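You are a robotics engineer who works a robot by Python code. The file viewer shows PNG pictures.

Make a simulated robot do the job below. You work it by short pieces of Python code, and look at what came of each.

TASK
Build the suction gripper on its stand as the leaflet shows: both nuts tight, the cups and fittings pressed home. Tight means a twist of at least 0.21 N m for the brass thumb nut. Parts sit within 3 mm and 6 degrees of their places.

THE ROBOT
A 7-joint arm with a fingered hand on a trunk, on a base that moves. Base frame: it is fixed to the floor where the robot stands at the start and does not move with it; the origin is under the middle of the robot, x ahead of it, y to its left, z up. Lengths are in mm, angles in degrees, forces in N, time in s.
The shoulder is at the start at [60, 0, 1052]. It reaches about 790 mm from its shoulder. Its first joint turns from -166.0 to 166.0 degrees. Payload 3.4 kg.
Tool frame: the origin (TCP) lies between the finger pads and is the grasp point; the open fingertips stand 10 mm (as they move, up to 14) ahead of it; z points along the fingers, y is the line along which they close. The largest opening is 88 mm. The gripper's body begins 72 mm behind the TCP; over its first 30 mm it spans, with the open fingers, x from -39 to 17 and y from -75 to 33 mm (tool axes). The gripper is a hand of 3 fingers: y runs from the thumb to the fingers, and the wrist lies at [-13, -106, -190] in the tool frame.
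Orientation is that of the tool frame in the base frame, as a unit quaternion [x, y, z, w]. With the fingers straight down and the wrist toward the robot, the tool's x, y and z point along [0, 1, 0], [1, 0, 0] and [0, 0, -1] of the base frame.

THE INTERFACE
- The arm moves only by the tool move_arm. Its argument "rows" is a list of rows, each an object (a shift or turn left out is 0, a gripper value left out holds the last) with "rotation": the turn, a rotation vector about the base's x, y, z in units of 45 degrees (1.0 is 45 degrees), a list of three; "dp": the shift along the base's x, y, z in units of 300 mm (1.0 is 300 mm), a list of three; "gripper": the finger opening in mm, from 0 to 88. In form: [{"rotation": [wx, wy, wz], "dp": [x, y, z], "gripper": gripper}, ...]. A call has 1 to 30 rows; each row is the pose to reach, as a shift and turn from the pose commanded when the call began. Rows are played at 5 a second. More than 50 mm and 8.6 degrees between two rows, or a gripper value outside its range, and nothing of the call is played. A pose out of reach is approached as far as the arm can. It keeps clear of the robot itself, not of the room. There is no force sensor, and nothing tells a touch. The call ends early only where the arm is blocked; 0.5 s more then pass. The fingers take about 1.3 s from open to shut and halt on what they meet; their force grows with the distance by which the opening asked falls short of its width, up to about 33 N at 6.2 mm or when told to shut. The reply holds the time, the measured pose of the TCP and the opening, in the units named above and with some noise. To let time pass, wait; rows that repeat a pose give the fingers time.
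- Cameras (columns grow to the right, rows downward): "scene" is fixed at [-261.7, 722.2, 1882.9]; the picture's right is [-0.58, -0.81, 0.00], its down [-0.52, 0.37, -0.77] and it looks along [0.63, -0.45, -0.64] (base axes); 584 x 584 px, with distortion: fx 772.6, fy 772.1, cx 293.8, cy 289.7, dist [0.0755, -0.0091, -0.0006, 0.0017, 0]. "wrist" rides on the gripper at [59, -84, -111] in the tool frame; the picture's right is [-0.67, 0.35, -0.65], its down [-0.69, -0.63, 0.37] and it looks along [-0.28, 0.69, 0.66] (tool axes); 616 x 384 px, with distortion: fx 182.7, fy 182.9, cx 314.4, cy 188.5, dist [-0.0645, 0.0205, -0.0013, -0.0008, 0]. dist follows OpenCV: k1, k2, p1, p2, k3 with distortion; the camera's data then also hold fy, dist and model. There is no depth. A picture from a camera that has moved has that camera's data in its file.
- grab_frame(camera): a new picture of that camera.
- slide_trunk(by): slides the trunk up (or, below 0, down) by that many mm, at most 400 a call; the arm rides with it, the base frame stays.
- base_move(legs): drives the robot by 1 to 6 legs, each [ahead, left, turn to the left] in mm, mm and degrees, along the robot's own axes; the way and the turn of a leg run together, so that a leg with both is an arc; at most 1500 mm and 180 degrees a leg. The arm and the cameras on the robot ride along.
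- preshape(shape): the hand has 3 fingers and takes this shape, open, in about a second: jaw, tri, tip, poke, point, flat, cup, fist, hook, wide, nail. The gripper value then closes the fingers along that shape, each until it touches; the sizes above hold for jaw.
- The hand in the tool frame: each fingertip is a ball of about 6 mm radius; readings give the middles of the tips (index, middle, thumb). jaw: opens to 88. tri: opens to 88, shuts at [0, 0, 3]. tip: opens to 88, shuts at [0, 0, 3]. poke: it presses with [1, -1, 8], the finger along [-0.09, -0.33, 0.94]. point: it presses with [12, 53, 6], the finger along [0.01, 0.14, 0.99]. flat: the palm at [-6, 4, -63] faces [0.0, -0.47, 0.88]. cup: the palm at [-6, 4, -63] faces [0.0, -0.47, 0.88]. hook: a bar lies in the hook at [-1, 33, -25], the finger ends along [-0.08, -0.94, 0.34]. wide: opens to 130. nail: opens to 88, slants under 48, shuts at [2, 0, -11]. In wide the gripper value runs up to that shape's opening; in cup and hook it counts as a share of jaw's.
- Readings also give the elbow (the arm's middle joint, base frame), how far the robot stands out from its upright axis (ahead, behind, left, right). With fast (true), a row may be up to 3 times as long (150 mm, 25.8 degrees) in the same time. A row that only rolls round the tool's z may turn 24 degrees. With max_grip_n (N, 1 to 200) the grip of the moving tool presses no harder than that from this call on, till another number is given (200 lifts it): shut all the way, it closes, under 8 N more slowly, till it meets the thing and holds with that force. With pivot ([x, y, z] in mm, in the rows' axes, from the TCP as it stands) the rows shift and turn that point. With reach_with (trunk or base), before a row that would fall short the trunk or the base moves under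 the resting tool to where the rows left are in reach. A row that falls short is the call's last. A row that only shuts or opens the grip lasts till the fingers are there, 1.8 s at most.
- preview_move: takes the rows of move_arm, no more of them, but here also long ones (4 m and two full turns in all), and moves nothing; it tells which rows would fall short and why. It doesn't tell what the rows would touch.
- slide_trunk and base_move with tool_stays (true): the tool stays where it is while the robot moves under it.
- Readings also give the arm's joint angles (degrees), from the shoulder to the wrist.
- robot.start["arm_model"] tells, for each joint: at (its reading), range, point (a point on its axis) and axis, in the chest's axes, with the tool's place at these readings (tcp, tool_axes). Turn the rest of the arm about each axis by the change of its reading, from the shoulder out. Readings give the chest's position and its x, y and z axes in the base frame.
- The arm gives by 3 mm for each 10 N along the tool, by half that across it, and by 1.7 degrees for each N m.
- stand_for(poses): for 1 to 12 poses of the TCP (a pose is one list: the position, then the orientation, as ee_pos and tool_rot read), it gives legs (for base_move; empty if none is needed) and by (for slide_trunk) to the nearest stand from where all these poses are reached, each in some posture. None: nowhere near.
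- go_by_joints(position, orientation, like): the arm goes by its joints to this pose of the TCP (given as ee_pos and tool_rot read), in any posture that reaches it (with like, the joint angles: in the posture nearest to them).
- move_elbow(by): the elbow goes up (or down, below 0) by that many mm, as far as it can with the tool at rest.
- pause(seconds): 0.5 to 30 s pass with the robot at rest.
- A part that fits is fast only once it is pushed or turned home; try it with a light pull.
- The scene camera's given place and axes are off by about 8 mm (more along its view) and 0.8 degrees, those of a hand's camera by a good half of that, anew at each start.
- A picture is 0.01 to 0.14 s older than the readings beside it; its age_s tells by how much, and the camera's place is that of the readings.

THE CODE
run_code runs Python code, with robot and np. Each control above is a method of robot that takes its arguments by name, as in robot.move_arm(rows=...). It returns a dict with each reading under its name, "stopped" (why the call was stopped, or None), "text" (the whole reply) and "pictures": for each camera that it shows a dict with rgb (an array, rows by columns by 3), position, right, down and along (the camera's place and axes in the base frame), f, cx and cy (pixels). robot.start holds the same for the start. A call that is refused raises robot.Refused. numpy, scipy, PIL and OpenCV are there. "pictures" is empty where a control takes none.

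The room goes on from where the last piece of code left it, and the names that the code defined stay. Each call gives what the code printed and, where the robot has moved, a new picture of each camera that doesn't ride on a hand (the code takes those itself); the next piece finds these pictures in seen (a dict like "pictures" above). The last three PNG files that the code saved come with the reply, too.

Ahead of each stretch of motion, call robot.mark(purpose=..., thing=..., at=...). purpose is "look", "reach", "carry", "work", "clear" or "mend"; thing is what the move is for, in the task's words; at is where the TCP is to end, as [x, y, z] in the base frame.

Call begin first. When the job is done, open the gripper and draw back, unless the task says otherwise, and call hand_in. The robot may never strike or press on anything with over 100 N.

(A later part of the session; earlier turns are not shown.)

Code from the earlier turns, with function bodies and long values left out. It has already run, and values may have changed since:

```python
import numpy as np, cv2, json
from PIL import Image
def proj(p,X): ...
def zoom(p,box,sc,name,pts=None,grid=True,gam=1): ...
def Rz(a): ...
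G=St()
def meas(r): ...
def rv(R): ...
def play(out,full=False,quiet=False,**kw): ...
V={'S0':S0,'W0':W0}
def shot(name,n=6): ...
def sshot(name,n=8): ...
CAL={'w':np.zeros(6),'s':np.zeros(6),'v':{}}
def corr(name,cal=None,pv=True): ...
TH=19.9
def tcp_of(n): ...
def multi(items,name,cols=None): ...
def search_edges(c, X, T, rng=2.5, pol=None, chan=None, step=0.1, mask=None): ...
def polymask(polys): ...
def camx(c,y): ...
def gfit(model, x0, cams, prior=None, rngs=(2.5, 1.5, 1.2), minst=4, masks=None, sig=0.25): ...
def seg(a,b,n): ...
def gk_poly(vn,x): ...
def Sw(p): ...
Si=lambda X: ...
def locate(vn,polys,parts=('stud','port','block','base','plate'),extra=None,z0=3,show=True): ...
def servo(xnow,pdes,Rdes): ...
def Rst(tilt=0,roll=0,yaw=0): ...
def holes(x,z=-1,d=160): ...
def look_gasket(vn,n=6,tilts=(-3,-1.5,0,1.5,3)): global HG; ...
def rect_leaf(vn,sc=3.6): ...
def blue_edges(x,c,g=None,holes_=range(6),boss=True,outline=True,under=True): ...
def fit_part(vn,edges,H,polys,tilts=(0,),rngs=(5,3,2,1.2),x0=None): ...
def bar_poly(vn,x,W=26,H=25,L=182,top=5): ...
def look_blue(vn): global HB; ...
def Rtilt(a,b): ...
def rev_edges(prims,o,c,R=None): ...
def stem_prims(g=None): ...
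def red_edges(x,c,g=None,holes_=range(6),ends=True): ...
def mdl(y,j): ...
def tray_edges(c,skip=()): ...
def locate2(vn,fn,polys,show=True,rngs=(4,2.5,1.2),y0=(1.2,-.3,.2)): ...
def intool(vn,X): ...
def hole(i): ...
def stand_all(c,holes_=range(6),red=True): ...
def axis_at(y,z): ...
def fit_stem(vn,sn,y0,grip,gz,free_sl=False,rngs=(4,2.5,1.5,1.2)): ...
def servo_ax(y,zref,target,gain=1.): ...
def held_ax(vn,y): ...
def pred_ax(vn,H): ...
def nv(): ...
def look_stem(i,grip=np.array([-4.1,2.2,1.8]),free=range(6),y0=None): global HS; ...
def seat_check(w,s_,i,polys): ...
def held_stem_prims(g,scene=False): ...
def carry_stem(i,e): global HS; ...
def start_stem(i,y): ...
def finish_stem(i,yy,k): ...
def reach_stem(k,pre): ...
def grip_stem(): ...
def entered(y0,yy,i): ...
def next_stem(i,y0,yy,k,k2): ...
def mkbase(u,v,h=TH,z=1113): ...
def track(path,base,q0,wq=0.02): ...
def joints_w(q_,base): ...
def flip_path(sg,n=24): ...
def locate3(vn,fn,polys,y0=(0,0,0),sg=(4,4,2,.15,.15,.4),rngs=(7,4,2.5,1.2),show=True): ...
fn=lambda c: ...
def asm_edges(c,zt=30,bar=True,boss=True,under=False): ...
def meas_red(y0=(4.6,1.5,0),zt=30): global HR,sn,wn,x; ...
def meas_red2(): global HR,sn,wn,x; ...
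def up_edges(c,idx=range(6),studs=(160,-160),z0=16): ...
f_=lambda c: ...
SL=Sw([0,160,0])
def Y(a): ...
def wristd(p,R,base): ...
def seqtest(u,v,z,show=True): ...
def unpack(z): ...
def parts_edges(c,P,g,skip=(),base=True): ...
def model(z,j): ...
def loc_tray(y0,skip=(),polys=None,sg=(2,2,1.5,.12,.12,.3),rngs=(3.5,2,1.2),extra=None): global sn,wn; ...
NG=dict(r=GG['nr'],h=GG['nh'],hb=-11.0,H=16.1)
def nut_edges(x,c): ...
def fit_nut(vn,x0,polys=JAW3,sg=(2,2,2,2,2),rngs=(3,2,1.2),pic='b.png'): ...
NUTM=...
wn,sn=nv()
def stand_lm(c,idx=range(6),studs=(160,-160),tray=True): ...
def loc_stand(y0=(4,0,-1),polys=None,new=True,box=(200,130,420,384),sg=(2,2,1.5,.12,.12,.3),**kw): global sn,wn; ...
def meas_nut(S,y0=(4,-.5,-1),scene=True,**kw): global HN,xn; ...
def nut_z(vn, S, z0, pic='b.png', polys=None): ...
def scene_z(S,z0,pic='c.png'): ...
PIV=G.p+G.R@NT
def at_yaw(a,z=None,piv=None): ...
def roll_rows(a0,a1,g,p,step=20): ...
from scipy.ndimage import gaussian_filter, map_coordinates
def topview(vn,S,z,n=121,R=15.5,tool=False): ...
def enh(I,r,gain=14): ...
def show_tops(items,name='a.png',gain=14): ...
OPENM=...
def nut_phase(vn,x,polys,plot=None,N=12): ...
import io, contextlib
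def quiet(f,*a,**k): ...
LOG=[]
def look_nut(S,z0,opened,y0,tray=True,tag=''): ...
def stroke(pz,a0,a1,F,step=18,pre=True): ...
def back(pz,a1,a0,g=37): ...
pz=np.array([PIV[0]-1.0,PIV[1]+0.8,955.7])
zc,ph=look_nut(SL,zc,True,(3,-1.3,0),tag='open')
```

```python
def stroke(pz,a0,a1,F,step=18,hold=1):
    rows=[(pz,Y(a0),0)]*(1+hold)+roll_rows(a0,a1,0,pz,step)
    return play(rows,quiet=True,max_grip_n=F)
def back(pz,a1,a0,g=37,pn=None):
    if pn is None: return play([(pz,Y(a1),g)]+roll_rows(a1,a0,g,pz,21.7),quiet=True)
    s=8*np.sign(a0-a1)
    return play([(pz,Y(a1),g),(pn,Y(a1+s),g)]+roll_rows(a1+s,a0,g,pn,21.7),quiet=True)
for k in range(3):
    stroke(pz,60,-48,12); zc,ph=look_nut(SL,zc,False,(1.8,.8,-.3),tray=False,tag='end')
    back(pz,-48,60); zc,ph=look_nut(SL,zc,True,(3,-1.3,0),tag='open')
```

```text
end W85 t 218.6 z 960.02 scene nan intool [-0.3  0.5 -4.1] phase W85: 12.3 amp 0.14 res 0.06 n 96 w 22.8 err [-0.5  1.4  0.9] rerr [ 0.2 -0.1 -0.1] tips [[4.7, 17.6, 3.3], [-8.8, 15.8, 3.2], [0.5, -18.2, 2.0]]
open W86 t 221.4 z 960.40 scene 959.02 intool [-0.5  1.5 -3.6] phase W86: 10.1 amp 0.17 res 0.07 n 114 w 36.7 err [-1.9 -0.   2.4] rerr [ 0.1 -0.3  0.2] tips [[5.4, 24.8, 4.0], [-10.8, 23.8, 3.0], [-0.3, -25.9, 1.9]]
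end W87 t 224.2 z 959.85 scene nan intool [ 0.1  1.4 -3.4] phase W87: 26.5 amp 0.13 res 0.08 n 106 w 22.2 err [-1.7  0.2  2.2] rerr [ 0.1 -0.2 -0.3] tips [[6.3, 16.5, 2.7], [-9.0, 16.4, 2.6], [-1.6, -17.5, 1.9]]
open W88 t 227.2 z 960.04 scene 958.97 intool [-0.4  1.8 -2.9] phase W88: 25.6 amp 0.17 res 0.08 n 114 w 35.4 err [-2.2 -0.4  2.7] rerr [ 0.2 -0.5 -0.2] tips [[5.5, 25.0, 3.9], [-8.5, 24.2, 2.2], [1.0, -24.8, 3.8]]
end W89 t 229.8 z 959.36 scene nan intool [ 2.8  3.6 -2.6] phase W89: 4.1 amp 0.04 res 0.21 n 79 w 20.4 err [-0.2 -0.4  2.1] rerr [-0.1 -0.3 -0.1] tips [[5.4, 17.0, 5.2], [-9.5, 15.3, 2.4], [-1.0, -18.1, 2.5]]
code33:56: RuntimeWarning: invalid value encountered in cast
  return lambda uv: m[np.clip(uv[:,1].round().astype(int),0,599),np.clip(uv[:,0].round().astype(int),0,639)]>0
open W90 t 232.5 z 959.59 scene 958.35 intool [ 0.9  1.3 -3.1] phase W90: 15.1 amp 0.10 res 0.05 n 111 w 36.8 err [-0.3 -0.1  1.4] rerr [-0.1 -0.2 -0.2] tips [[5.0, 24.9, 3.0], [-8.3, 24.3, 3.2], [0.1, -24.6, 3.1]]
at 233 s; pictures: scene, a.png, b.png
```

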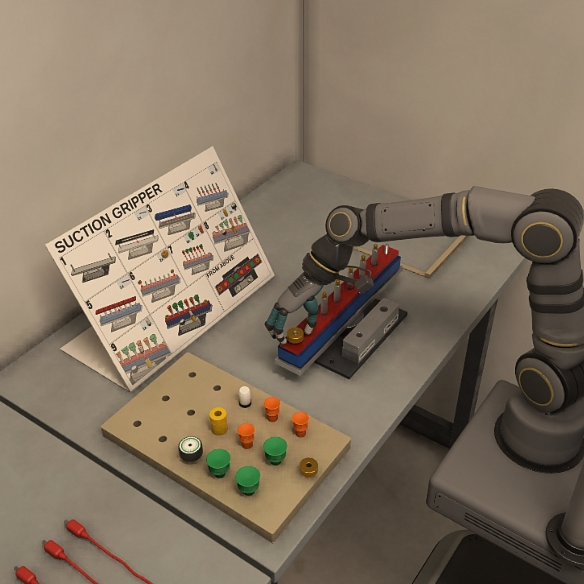

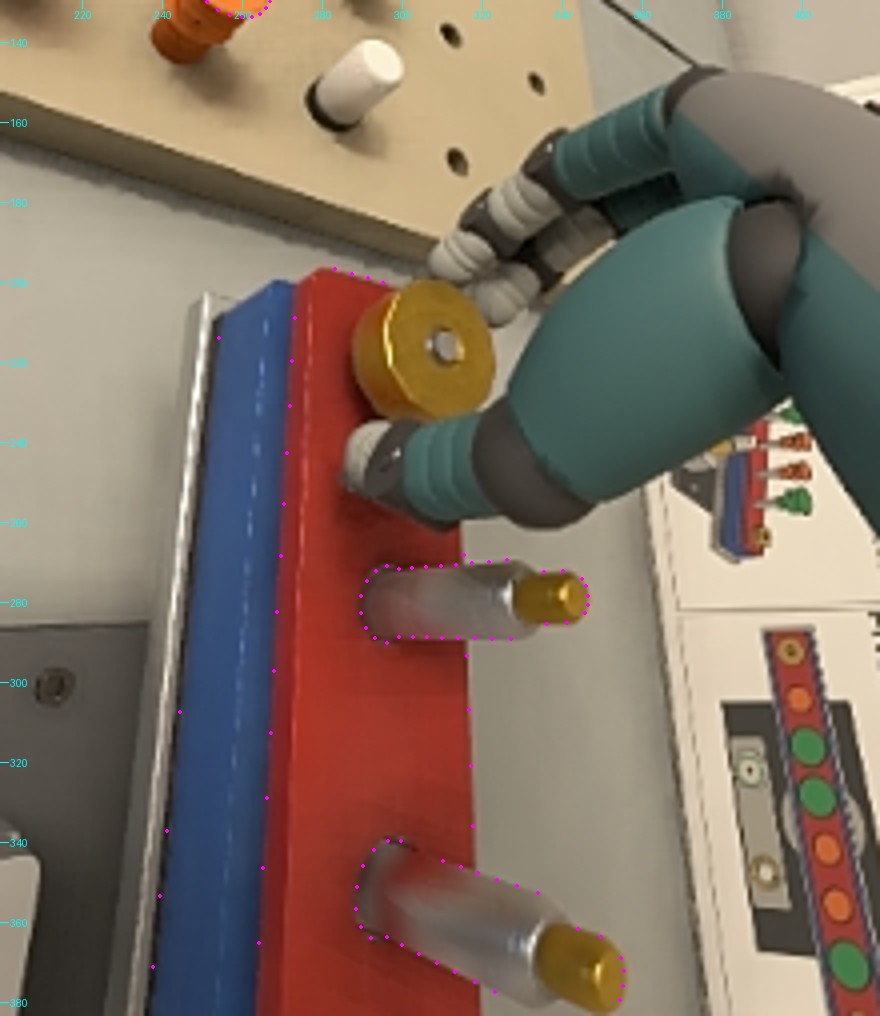

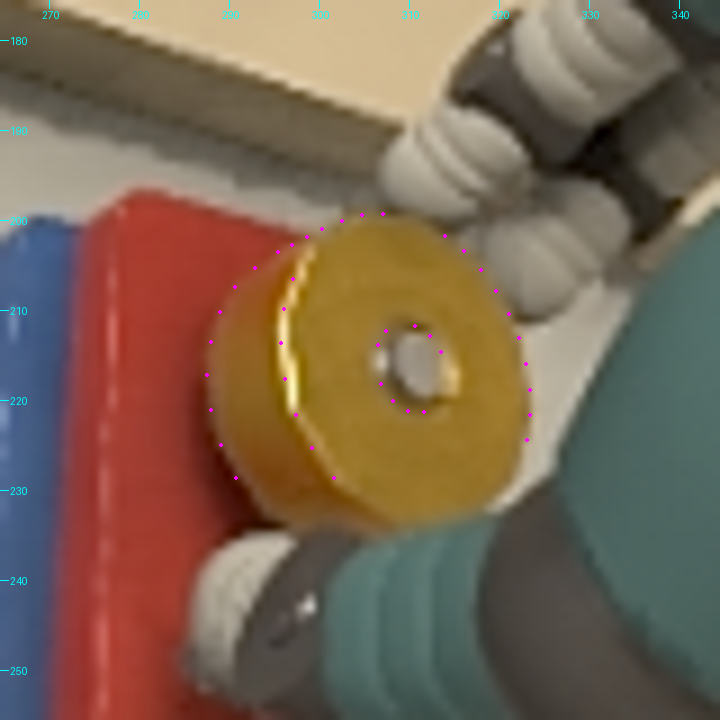

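```python
def dph(a,b): return (b-a+15)%30-15
pz2=pz+[-0.3,0,-1.8]
play([(pz2,Y(60),30)],quiet=True); pz=pz2
for k in range(4):
    z0_,p0_=zc,ph
    stroke(pz,60,-48,12); look_nut(SL,zc,False,(1.8,.8,-.3),tray=False,tag='end')
    back(pz,-48,60); zc,ph=look_nut(SL,zc,True,(3,-1.3,0),tag='open')
    print('   dz',round(zc-z0_,2),'dph',round(dph(p0_,ph),1))
    if z0_-zc<0.15 and abs(dph(p0_,ph))<5: break
```

```text
end W91 t 236.3 z 959.41 scene nan intool [-0.   1.5 -4.8] phase W91: 28.3 amp 0.21 res 0.07 n 97 w 22.9 err [-1.   1.4  1.3] rerr [ 0.2 -0.4 -0.3] tips [[5.9, 17.6, 2.8], [-8.9, 17.1, 2.6], [0.0, -16.7, 1.8]]
open W92 t 239.1 z 959.36 scene 957.97 intool [-0.2  1.7 -3.7] phase W92: 28.2 amp 0.19 res 0.06 n 108 w 37.4 err [-1.   0.7  4.1] rerr [-0.  -0.3  0.1] tips [[5.1, 24.7, 2.6], [-8.5, 24.1, 2.8], [0.3, -24.2, 2.1]]
   dz -0.23 dph 13.0
end W93 t 242.1 z 958.71 scene nan intool [ 2.8  3.4 -4.6] phase W93: 21.0 amp 0.22 res 0.12 n 91 w 21.9 err [-1.3  1.1  2. ] rerr [ 0.  -0.3 -0.1] tips [[5.2, 17.0, 2.8], [-10.3, 16.2, 2.9], [-0.8, -18.0, 1.6]]
open W94 t 245.2 z 959.02 scene 957.65 intool [-0.3  2.  -4. ] phase W94: 11.4 amp 0.11 res 0.06 n 106 w 36.7 err [-2.1 -0.5  1.8] rerr [ 0.2 -0.2 -0.3] tips [[5.6, 23.5, 3.1], [-10.2, 25.0, 2.3], [0.9, -24.2, 2.1]]
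   dz -0.34 dph 13.3
end W95 t 247.8 z 958.80 scene nan intool [ 0.5  1.9 -4.6] phase W95: 29.4 amp 0.22 res 0.07 n 99 w 21.5 err [-1.2  0.3  0.3] rerr [ 0.   0.  -0.1] tips [[5.9, 18.0, 3.9], [-8.7, 15.9, 3.1], [0.5, -17.5, 1.5]]
open W96 t 251.3 z 958.79 scene 957.20 intool [-0.2  1.6 -4.5] phase W96: 27.2 amp 0.15 res 0.09 n 106 w 35.4 err [-0.8 -0.   0.7] rerr [ 0.1 -0.2 -0.3] tips [[5.0, 25.0, 3.8], [-8.9, 23.8, 2.9], [-0.5, -24.9, 2.8]]
   dz -0.23 dph -14.2
end W97 t 253.9 z 958.25 scene nan intool [-1.1  1.4 -4.5] phase W97: 13.0 amp 0.18 res 0.05 n 93 w 21.1 err [-0.7  2.   0.4] rerr [ 0.1 -0.3  0.1] tips [[6.4, 15.8, 4.2], [-10.0, 17.0, 3.0], [0.7, -17.0, 1.6]]
open W98 t 256.8 z 958.21 scene 956.75 intool [-0.6  1.2 -4. ] phase W98: 9.3 amp 0.18 res 0.09 n 111 w 36.0 err [-2.2  1.   0.2] rerr [ 0.1 -0.2 -0.2] tips [[4.8, 25.5, 3.1], [-10.9, 24.3, 3.1], [-0.2, -25.0, 3.0]]
   dz -0.58 dph 12.1
at 257 s; pictures: scene, a.png, b.png
```

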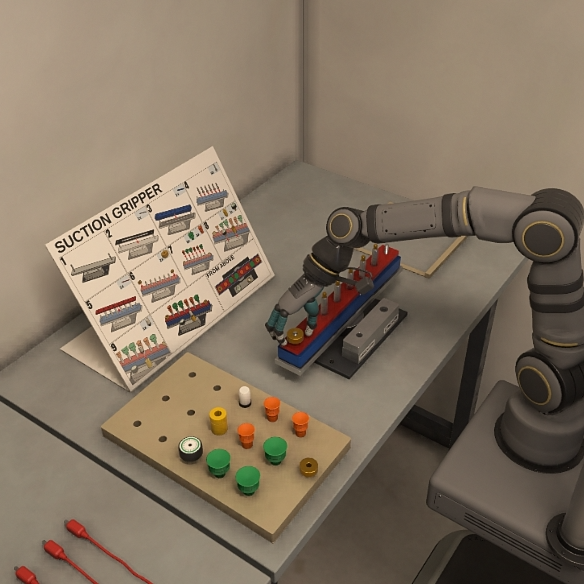

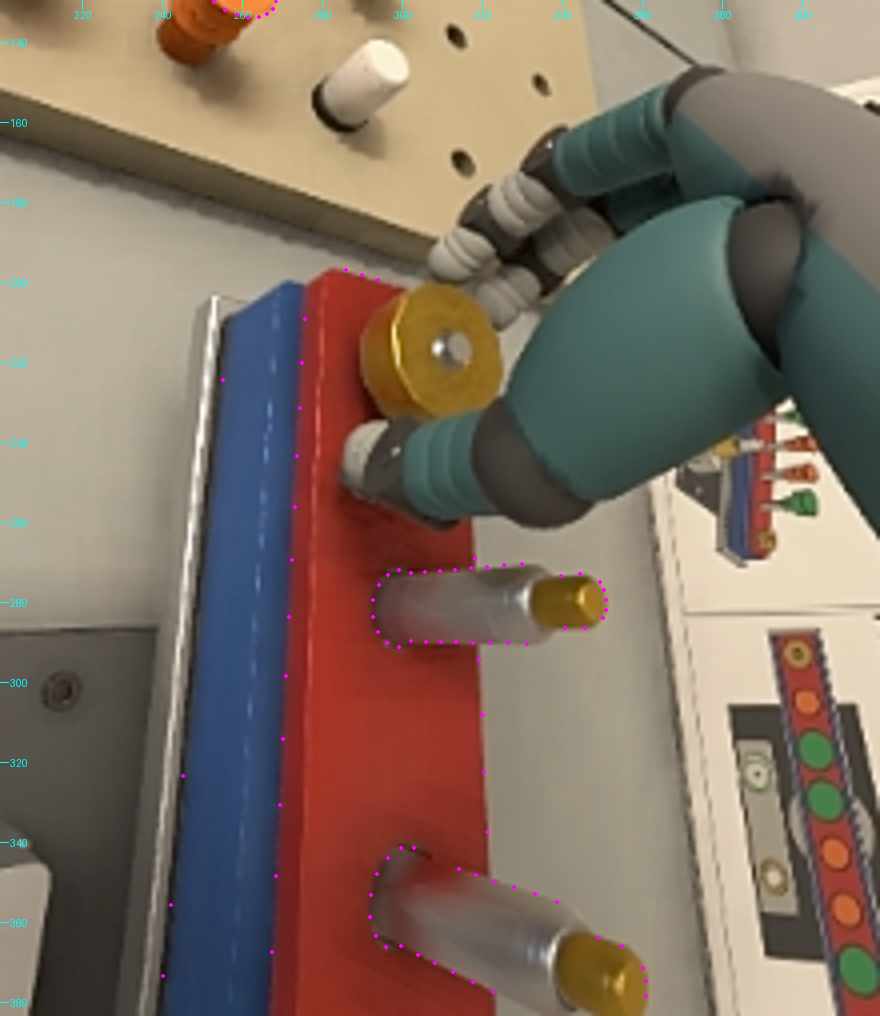

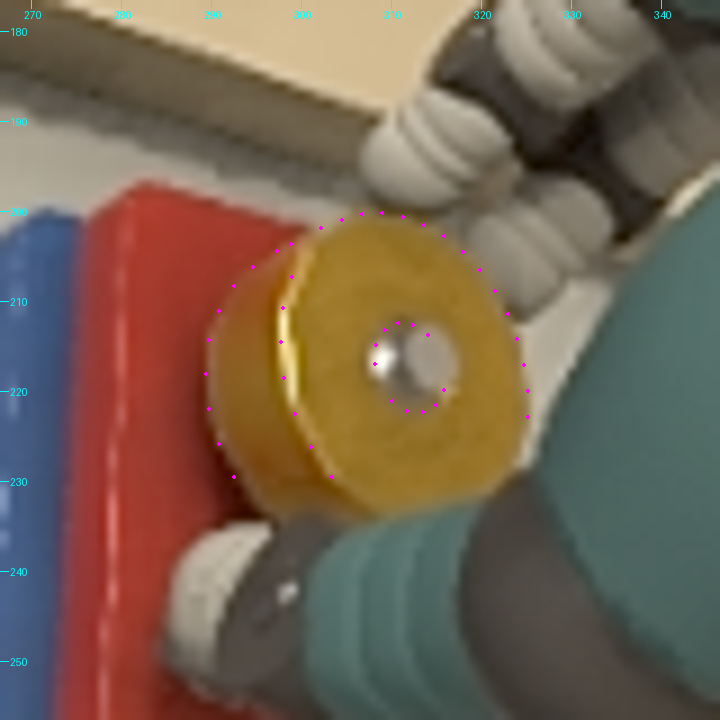

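```python
def phase_now(H=(0,1.4,-4.3),polys=NUTM,n=6):
    global wn,sn
    wn,sn=nv(); shot(wn,n); CAL['v'][wn]=np.zeros(6); tp,tR=tcp_of(wn); c=corr(wn); best=None
    for d in [(0,0),(1.5,0),(-1.5,0),(0,1.5),(0,-1.5)]:
        x0=np.array(list(tp+tR@(np.array(H)+[d[0],d[1],0]))+[0,0.])
        x_,sd,info=gfit(lambda y,j:(c,)+nut_edges(y,c),x0,[c],prior=lambda y:(y-x0)/np.array([1.5,1.5,1,.5,.5]),masks=[polymask(polys)],rngs=(2.5,1.5,1.2))
        sc=info[0][0]/(1+4*(info[0][1] or 9))
        if best is None or sc>best[0]: best=(sc,x_,info)
    _,x_,info=best
    b=io.StringIO()
    with contextlib.redirect_stdout(b): ph=nut_phase(wn,x_,polys)
    r=G.last; p_,R_=meas(r)
    print(f"{wn} t {r['t']:.1f} intool {np.round(intool(wn,x_[:3]),1)} {info} {b.getvalue().strip()} w {r['width']} err {np.round(p_-G.p,1)} rerr {np.round(rv(R_@G.R.T),2)} camyaw {rv(tR@G.R.T)[2]:.2f} tips {r['fingertips']}")
    return ph
def tighten(pz,a0,a1,F,ph0,inc=22):
    # returns (stalled, yaw, phase)
    play([(pz,Y(a0),0)]*3,quiet=True,max_grip_n=F)
    ph=phase_now(); a=a0; n=int(round((a0-a1)/inc))
    for b in np.linspace(a0,a1,n+1)[1:]:
        play(roll_rows(a,b,0,pz,12),quiet=True)
        p2=phase_now(); lost=(p2-ph+(a-b)+6)%30-6   # degrees by which the nut fell behind the hand
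        print(f'   yaw {b:.0f} lost {lost:.1f}'); ph=p2; a=b
        if lost>8: return True,a,ph
    return False,a,ph
st,a,ph=tighten(pz,60,-48,25,ph,inc=18); print(st,a,ph)
```

```text
W99 t 258.3 intool [-0.6  0.7 -4.6] [(35, 0.21)] phase W99: 11.7 amp 0.18 res 0.08 n 91 w 20.1 err [-2.2  1.4  0.1] rerr [ 0.2 -0.1 -0.2] camyaw -0.14 tips [[5.2, 16.4, 2.4], [-8.8, 14.8, 3.4], [0.3, -18.7, 3.6]]
W100 t 259.3 intool [-0.8  0.8 -4.2] [(35, 0.15)] phase W100: 21.8 amp 0.13 res 0.06 n 95 w 19.1 err [-0.4  1.   1.1] rerr [ 0.1 -0.   0.1] camyaw -0.01 tips [[5.2, 16.4, 2.4], [-9.4, 14.8, 2.7], [-1.3, -17.1, 3.6]]
   yaw 42 lost -2.0
W101 t 260.2 intool [-1.3  0.5 -4.6] [(37, 0.13)] phase W101: 2.8 amp 0.14 res 0.05 n 92 w 17.9 err [-0.4  1.1  1.1] rerr [ 0.1 -0.1 -0.1] camyaw -0.06 tips [[3.8, 15.7, 3.3], [-9.6, 13.4, 3.7], [-1.6, -17.6, 2.2]]
   yaw 24 lost -1.0
W102 t 261.0 intool [-0.4  1.5 -4.3] [(40, 0.16)] phase W102: 16.3 amp 0.16 res 0.06 n 98 w 17.8 err [-0.4  0.5  0.9] rerr [-0.  -0.3 -0.1] camyaw 0.01 tips [[5.7, 15.5, 2.3], [-10.2, 15.5, 2.7], [0.1, -17.4, 1.6]]
   yaw 6 lost 1.5
W103 t 262.0 intool [-0.3  2.2 -4. ] [(38, 0.19)] phase W103: 26.6 amp 0.12 res 0.08 n 97 w 17.7 err [-2.4  0.8  0.1] rerr [ 0.1 -0.2 -0. ] camyaw -0.11 tips [[5.5, 17.4, 3.4], [-10.2, 15.5, 2.7], [0.1, -17.4, 1.6]]
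   yaw -12 lost -1.7
W104 t 262.9 intool [-0.4  1.4 -4.9] [(37, 0.2)] phase W104: 14.6 amp 0.14 res 0.07 n 95 w 17.8 err [-0.3  0.6 -0.5] rerr [-0.2 -0.3  0.1] camyaw 0.06 tips [[6.4, 16.1, 2.8], [-10.2, 15.5, 2.7], [-2.4, -17.8, 1.9]]
   yaw -30 lost 6.0
W105 t 263.8 intool [-0.2  1.7 -4.2] [(39, 0.17)] phase W105: 21.0 amp 0.13 res 0.07 n 97 w 17.8 err [-0.1  0.5 -0.6] rerr [ 0.1 -0.1 -0.1] camyaw 0.10 tips [[4.4, 17.6, 3.0], [-9.8, 13.5, 3.1], [-0.1, -16.8, 2.0]]
   yaw -48 lost -5.6
False -48.0 21.041896517782497
at 264 s; pictures: scene
```

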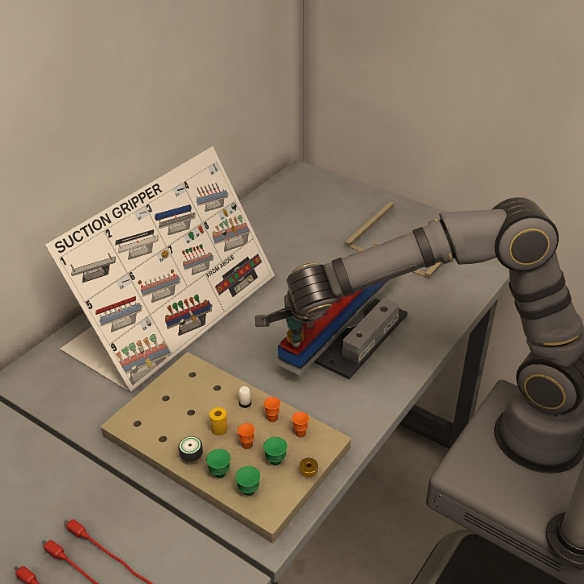

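```python
back(pz,-48,60); zc,ph=look_nut(SL,zc,True,(3,-1.3,0),tag='open')
z0_,p0_=zc,ph
stroke(pz,60,-47,12); pe=phase_now(); print('dph',dph(p0_,pe))
```

```text
open W106 t 266.5 z 957.94 scene 956.63 intool [-0.3  0.9 -4.1] phase W106: 18.4 amp 0.12 res 0.12 n 113 w 36.4 err [-1.8  0.6  0.7] rerr [-0.  -0.2 -0.2] tips [[4.7, 26.1, 4.2], [-10.4, 24.8, 2.6], [0.4, -26.3, 2.0]]
W107 t 269.1 intool [-0.4  0.6 -4.6] [(36, 0.2)] phase W107: 0.9 amp 0.20 res 0.07 n 94 w 20.2 err [-0.6  0.6  0.9] rerr [-0.1 -0.2  0. ] camyaw 0.02 tips [[6.7, 17.2, 5.2], [-10.3, 17.4, 4.9], [1.0, -17.9, 1.7]]
dph 12.488631542268688
at 269 s; pictures: scene, a.png, b.png
```

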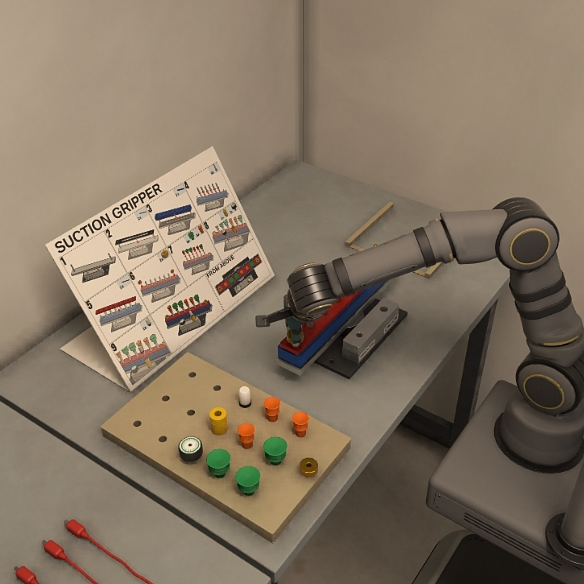

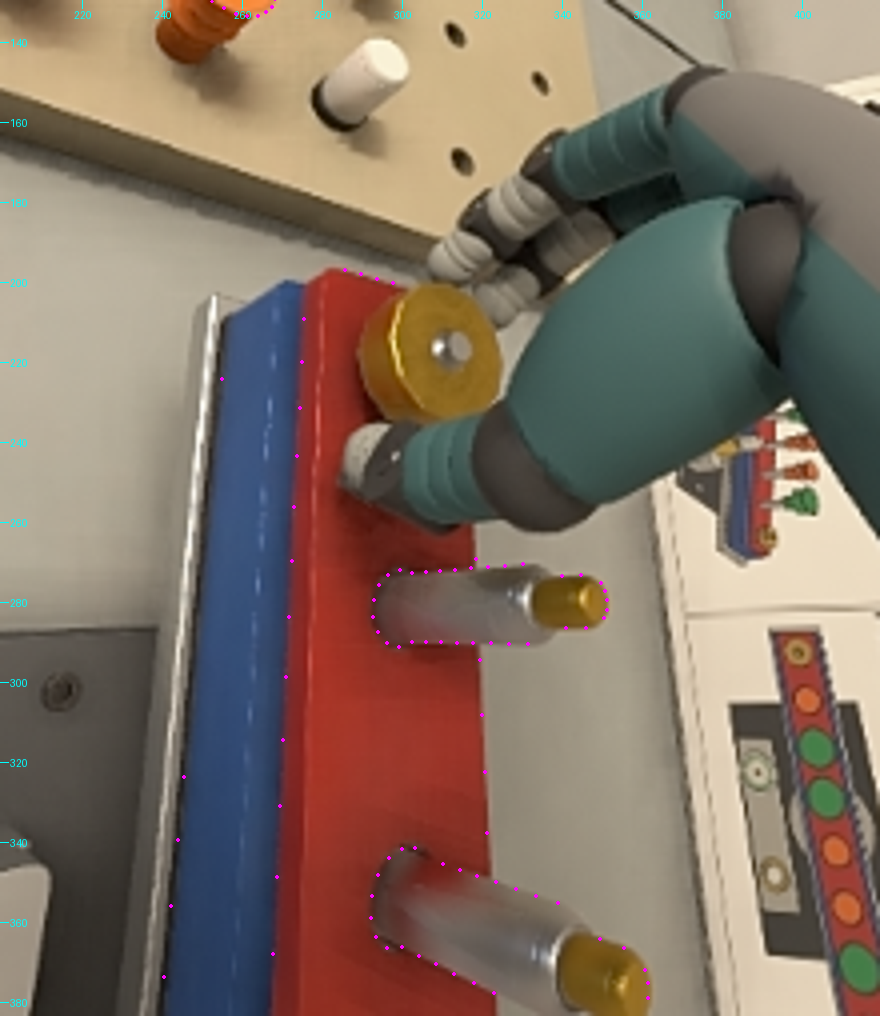

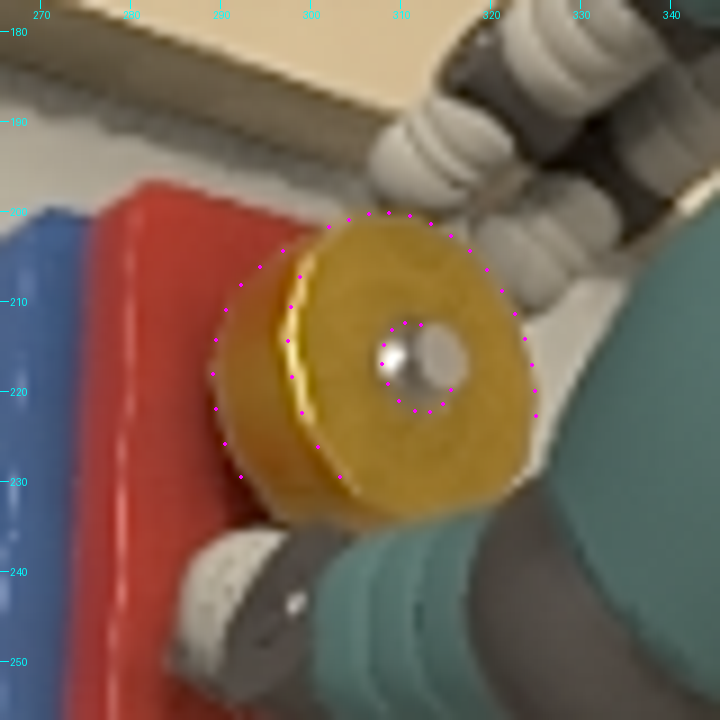

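```python
for k in range(3):
    back(pz,-47,60); zc,ph=look_nut(SL,zc,True,(3,-1.3,0),tag='open')
    stroke(pz,60,-47,12); pe=phase_now(); d=(pe-ph-13+15)%30-15; print('   deviation from a full turn',round(d,1))
    if abs(d-1)>6: break
```

```text
open W108 t 271.9 z 957.66 scene 956.25 intool [-0.4  0.7 -3.3] phase W108: 1.2 amp 0.18 res 0.09 n 110 w 37.8 err [-0.6  0.7  0.2] rerr [-0.  -0.3 -0.1] tips [[5.5, 25.6, 3.6], [-10.5, 25.6, 2.7], [0.2, -24.8, 2.8]]
W109 t 275.0 intool [ 0.3  1.2 -4.3] [(39, 0.19)] phase W109: 16.8 amp 0.08 res 0.04 n 104 w 23.2 err [-0.7  0.8 -0.3] rerr [-0.3 -0.3 -0.1] camyaw 0.05 tips [[5.4, 17.0, 3.0], [-8.8, 16.0, 3.3], [0.4, -17.9, 1.6]]
   deviation from a full turn 2.6
open W110 t 277.8 z 957.01 scene 955.86 intool [-0.4  1.6 -2.9] phase W110: 16.5 amp 0.13 res 0.08 n 108 w 36.2 err [-1.5 -0.   2.1] rerr [ 0.1 -0.3 -0.1] tips [[4.6, 23.9, 3.2], [-9.1, 23.8, 2.7], [-0.4, -24.9, 2.6]]
W111 t 280.8 intool [ 0.6  0.5 -4.9] [(40, 0.3)] phase W111: 1.3 amp 0.11 res 0.08 n 103 w 21.4 err [-0.6  1.1  0.1] rerr [-0.1 -0.1 -0.1] camyaw -0.05 tips [[4.9, 17.3, 2.6], [-10.4, 16.6, 4.0], [0.4, -16.8, 2.0]]
   deviation from a full turn 1.8
open W112 t 283.5 z 956.65 scene 955.63 intool [-0.7  0.8 -2.6] phase W112: 3.8 amp 0.17 res 0.07 n 107 w 36.6 err [-2.7  0.8  0.9] rerr [-0.  -0.2 -0.1] tips [[3.6, 25.3, 4.0], [-9.7, 25.0, 4.3], [0.7, -24.7, 1.5]]
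W113 t 286.5 intool [-0.8 -0.  -3.9] [(37, 0.2)] phase W113: 14.6 amp 0.15 res 0.08 n 99 w 20.6 err [-1.1  1.5  2.2] rerr [ 0.1 -0.3  0.2] camyaw 0.18 tips [[5.1, 15.5, 4.1], [-9.6, 16.8, 4.0], [-0.4, -17.6, 2.4]]
   deviation from a full turn -2.2
at 287 s; pictures: scene, a.png, b.png
```

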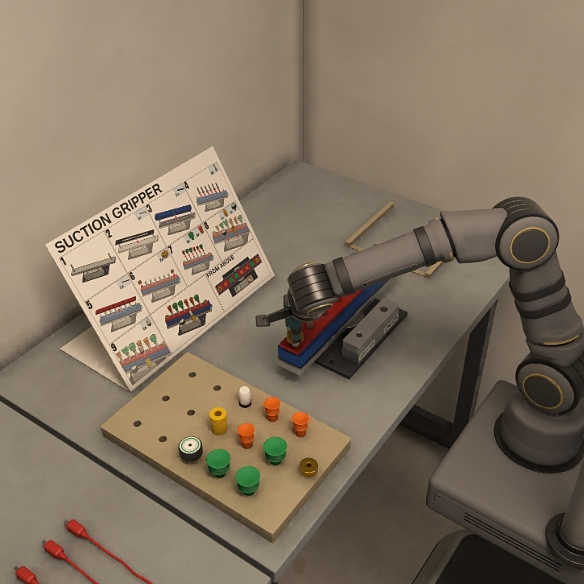

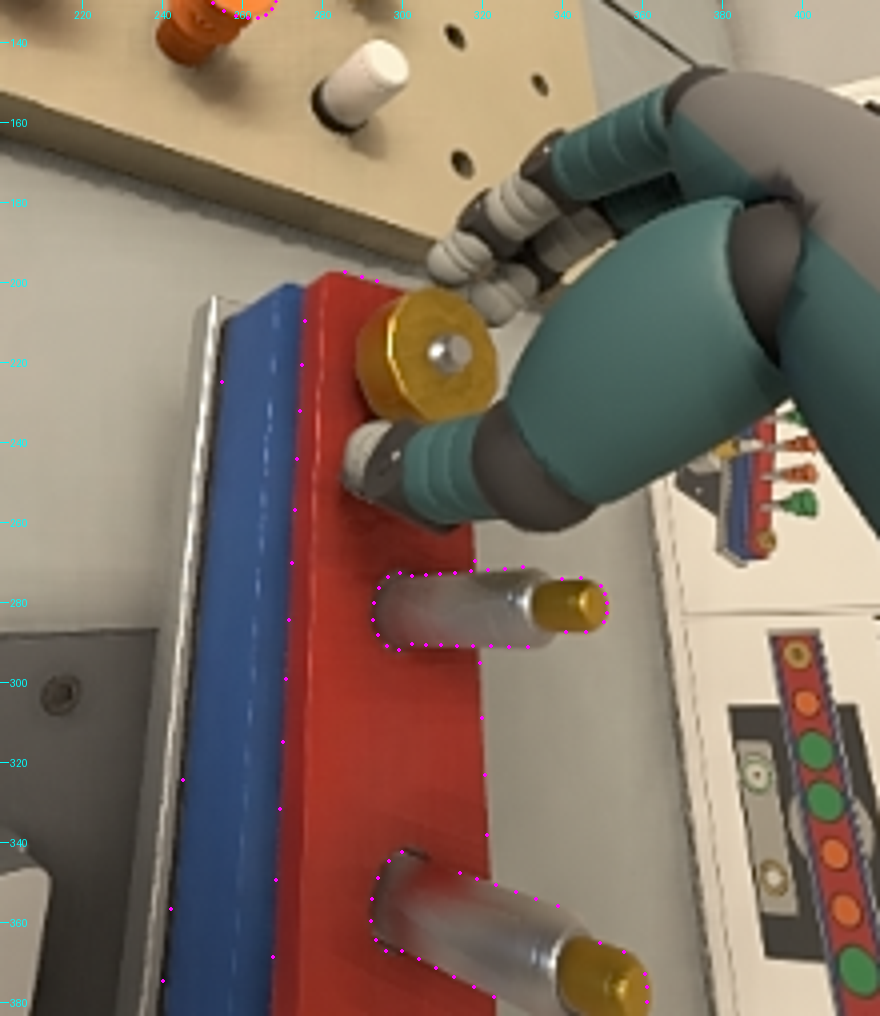

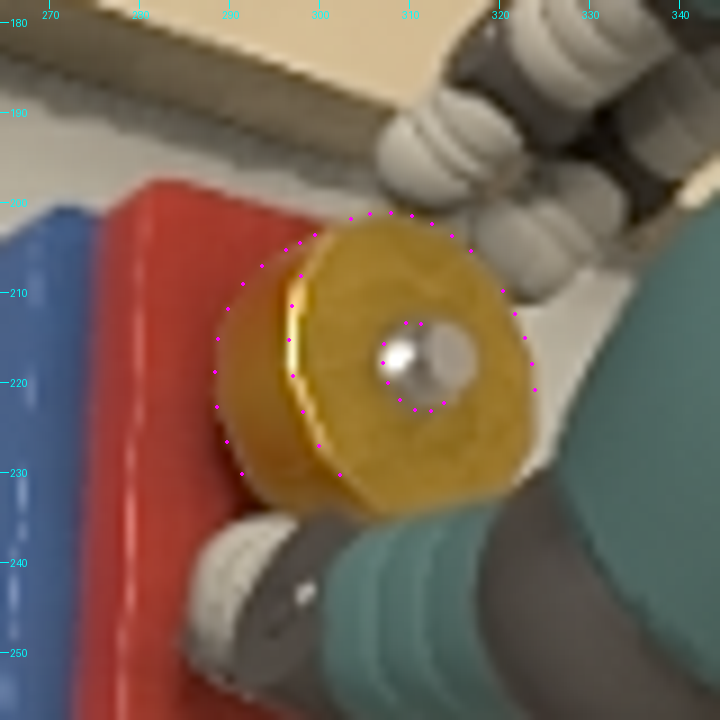

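```python
pn_=pz+[0,0,-1.5]
for k in range(4):
    back(pz,-47,60,pn=pn_ if k==0 else None); pz=pn_; zc,ph=look_nut(SL,zc,True,(3,-1.3,0),tag='open')
    stroke(pz,60,-47,12); pe=phase_now(); d=(pe-ph-13+15)%30-15; print('   deviation from a full turn',round(d,1))
    if abs(d-1)>6: break
```

```text
open W114 t 289.4 z 956.50 scene 955.39 intool [-1.1  1.3 -3.9] phase W114: 15.6 amp 0.17 res 0.11 n 110 w 35.9 err [-1.1  0.3  0.6] rerr [ 0.1 -0.3 -0.2] tips [[4.6, 24.1, 3.7], [-8.5, 24.6, 4.1], [0.2, -24.7, 3.0]]
W115 t 292.0 intool [-1.   0.8 -4.5] [(32, 0.21)] phase W115: 11.5 amp 0.21 res 0.06 n 94 w 21.1 err [-2.   1.7  2. ] rerr [ 0.2 -0.3  0. ] camyaw 0.14 tips [[6.7, 16.0, 3.3], [-10.2, 16.2, 3.1], [-0.7, -18.9, 2.2]]
   deviation from a full turn 13.0
at 292 s; pictures: scene, a.png, b.png
```

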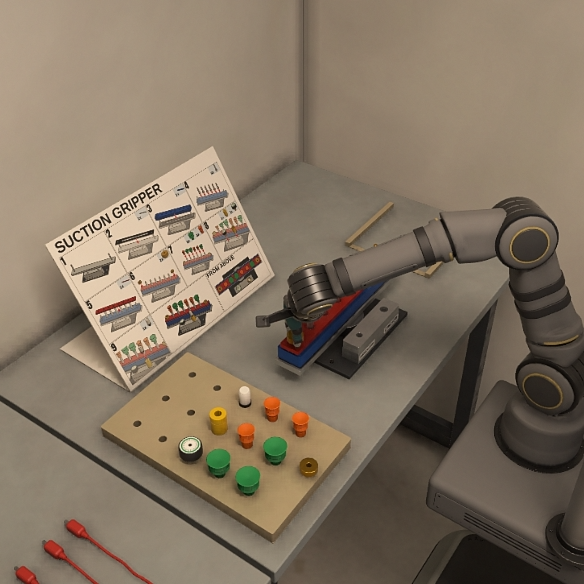

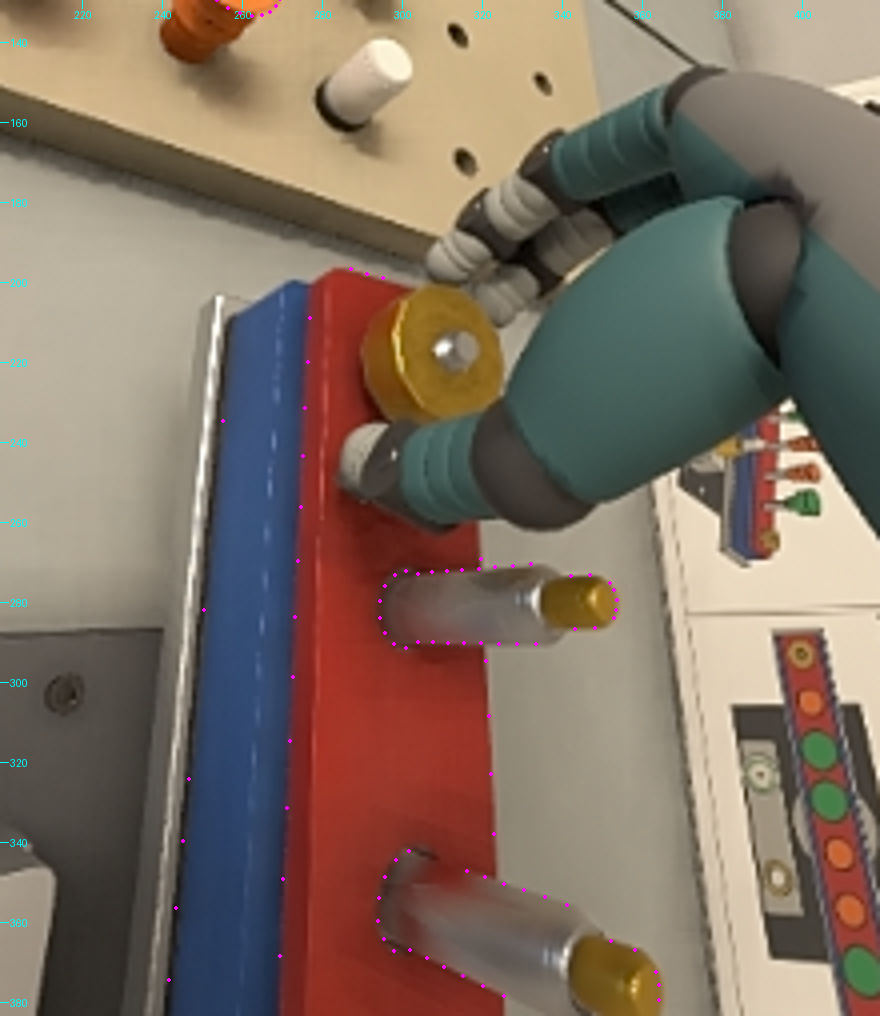

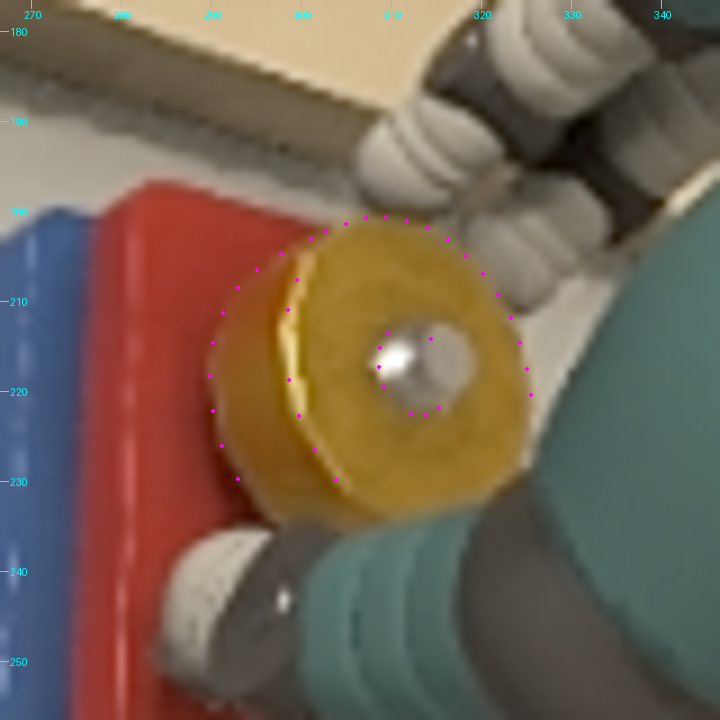

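```python
back(pz,-47,60); zc,ph=look_nut(SL,zc,True,(3,-1.3,0),tag='open')
def tighten(pz,a0,a1,F,inc=15):
    play([(pz,Y(a0),0)]*4,quiet=True,max_grip_n=F)
    ph=phase_now(); a=a0; n=int(round((a0-a1)/inc)); cnt=0
    for b in np.linspace(a0,a1,n+1)[1:]:
        play(roll_rows(a,b,0,pz,8),quiet=True)
        p2=phase_now(); lost=(p2-ph+(a-b)+8)%30-8
        print(f'   yaw {b:.0f} lost {lost:.1f}'); ph=p2; a=b
        cnt=cnt+1 if lost>0.65*inc else 0
        if cnt>=2: return True,a,ph
    return False,a,ph
st,a,ph=tighten(pz,60,-45,30); print(st,a,ph)
```

```text
open W116 t 295.0 z 956.86 scene 955.31 intool [-0.   0.7 -3.7] phase W116: 10.4 amp 0.06 res 0.06 n 111 w 36.9 err [-2.2  1.2  1.5] rerr [-0.1 -0.5  0.1] tips [[4.8, 23.6, 2.8], [-9.6, 24.0, 2.9], [0.3, -24.4, 1.9]]
W117 t 296.7 intool [-0.8  1.  -4.4] [(32, 0.22)] phase W117: 13.1 amp 0.25 res 0.09 n 91 w 20.0 err [-0.   0.6  1.1] rerr [ 0.1 -0.2  0. ] camyaw -0.05 tips [[3.8, 15.8, 3.2], [-10.6, 15.9, 3.0], [0.0, -17.2, 2.5]]
W118 t 297.7 intool [-1.7  1.3 -3.9] [(32, 0.13)] phase W118: 7.6 amp 0.08 res 0.13 n 91 w 18.8 err [-1.5  2.   1. ] rerr [0.  0.  0.1] camyaw 0.22 tips [[1.1, 16.3, 3.3], [-10.4, 14.5, 3.1], [-5.4, -16.8, 1.9]]
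   yaw 45 lost 9.5
W119 t 298.7 intool [-2.2  0.1 -4.5] [(34, 0.26)] phase W119: 14.3 amp 0.17 res 0.11 n 87 w 17.1 err [-2.4  3.4  0.5] rerr [ 0.3 -0.2  0.5] camyaw 0.51 tips [[2.2, 15.2, 3.0], [-10.7, 14.9, 3.2], [-7.5, -16.4, 1.9]]
   yaw 30 lost 21.8
W120 t 299.8 intool [-1.7  0.8 -3.6] [(33, 0.13)] phase W120: 28.2 amp 0.25 res 0.05 n 89 w 16.6 err [-2.3  2.3  1.1] rerr [ 0.1 -0.2  0.8] camyaw 0.79 tips [[3.2, 15.4, 2.9], [-10.7, 14.9, 3.2], [-7.5, -16.4, 1.9]]
   yaw 15 lost -1.1
W121 t 300.8 intool [-1.2  2.1 -4.1] [(22, 0.39)] phase W121: 9.5 amp 0.74 res 0.11 n 37 w 15.5 err [  1.3 -11.5  -1.1] rerr [-0.7 -0.1 -0.4] camyaw -0.38 tips [[2.4, 15.3, 2.0], [-9.2, 5.8, 0.6], [1.5, -10.7, 0.8]]
   yaw 0 lost -3.7
W122 t 301.8 intool [ 1.   2.7 -4.1] [(18, 0.22)] phase W122: 13.0 amp 0.16 res 0.06 n 56 w 5.3 err [ 5.9 -9.5  1.4] rerr [-0.1 -0.3 -1.2] camyaw -1.28 tips [[4.6, 8.8, 3.2], [-6.9, 9.5, 4.2], [-3.3, 7.3, -5.1]]
   yaw -15 lost 18.5
W123 t 302.9 intool [ 0.3  1.5 -3.7] [(21, 0.29)] phase W123: 26.2 amp 0.05 res 0.06 n 57 w 1.4 err [ 5.4 -7.8  0.9] rerr [-0.  -0.5 -1.2] camyaw -1.24 tips [[5.5, 8.6, 3.5], [-9.3, 10.3, 4.7], [-4.1, 9.7, -5.8]]
   yaw -30 lost -1.8
W124 t 303.9 intool [ 0.2  0.7 -4.5] [(31, 0.44)] phase W124: 6.5 amp 0.05 res 0.08 n 77 w 0.0 err [ 5.6 -6.4  1.8] rerr [-0.3 -0.3 -1. ] camyaw -0.96 tips [[5.8, 6.3, 2.3], [-10.1, 1.8, 1.9], [-1.4, 14.4, -6.9]]
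   yaw -45 lost -4.6
False -45.0 6.518036305415077
at 304 s; pictures: scene, a.png, b.png
```

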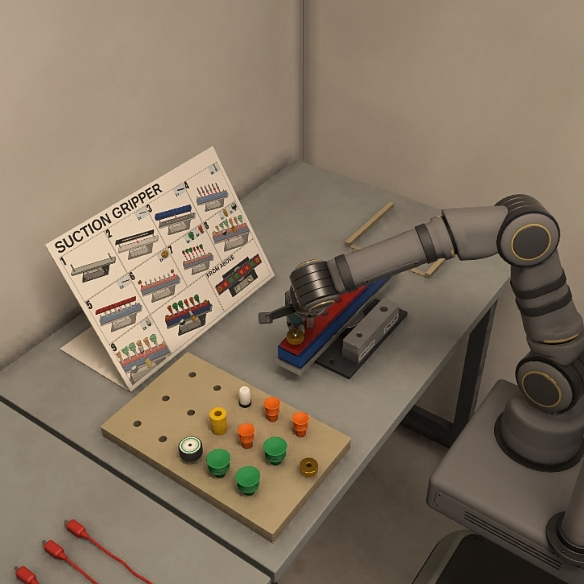

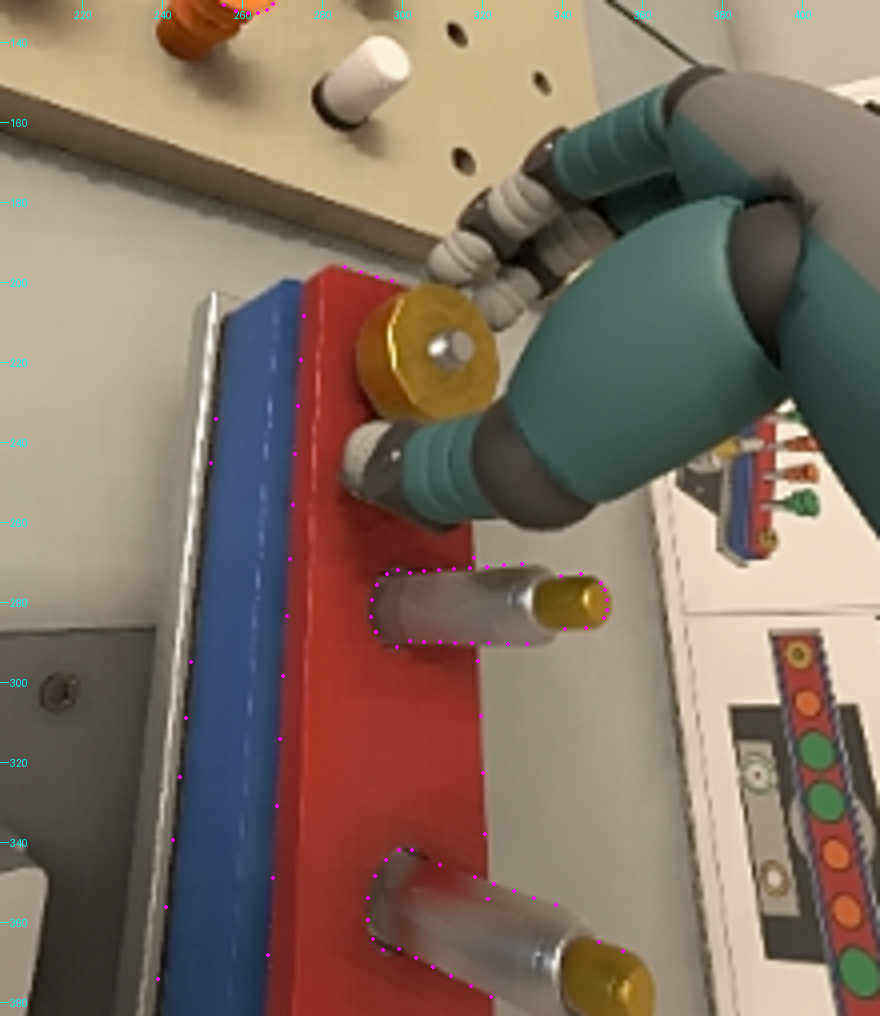

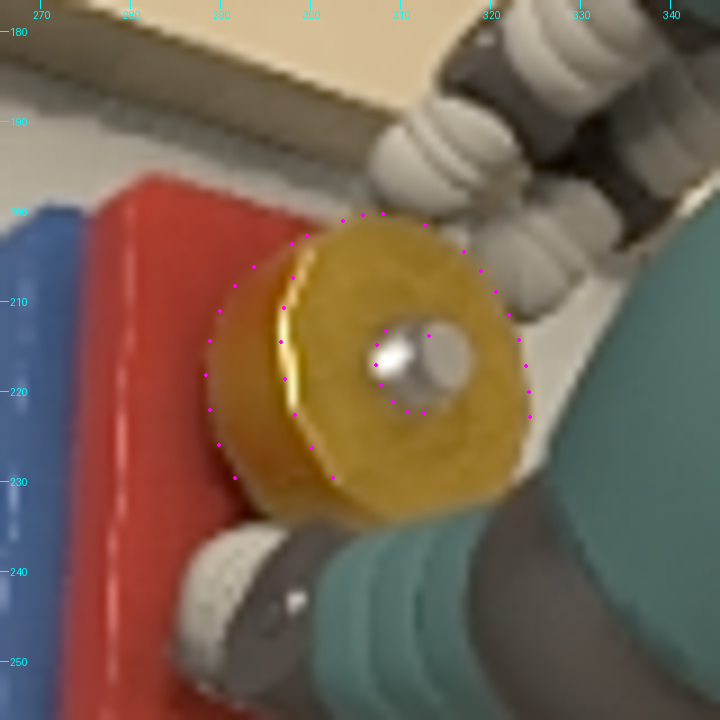

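```python
multi([(V['W%d'%k],(255,165,365,275),3.4,None,.75) for k in range(117,125)],'a.png',4)
sshot(sn); zoom(V[sn],(250,270,350,370),9,'b.png',gam=.8)
zoom(V['W124'],(220,130,420,300),5,'c.png',gam=.7)
print(G.last['text'])
```

```text
t: 303.9
ee_pos: [573.3, 151.0, 954.2]
tool_rot: [0.848, 0.529, 0.001, 0.004]
width: 0.0
shape: jaw
fingertips: [[5.8, 6.3, 2.3], [-10.1, 1.8, 1.9], [-1.4, 14.4, -6.9]]
joint angles: [7.1, 16.8, 46.4, 99.0, -52.5, 73.2, 101.7]
elbow: [320.4, -78.3, 1219.8]
joints allow a turn about the tool's z of: [70.0, -50.0]
trunk travel left (down, up): [-450.0, 140.0]
robot x, y, heading: [179.8, -140.1, 19.9]
stands out: [508.0, 261.0, 281.0, 281.0]
chest position: [177.8, -145.9, 976.7]
chest axes: [[0.9399, 0.3413, -0.001], [-0.3413, 0.9399, 0.0016], [0.0015, -0.0012, 1.0]]
at 304 s; pictures: a.png, b.png, c.png
```

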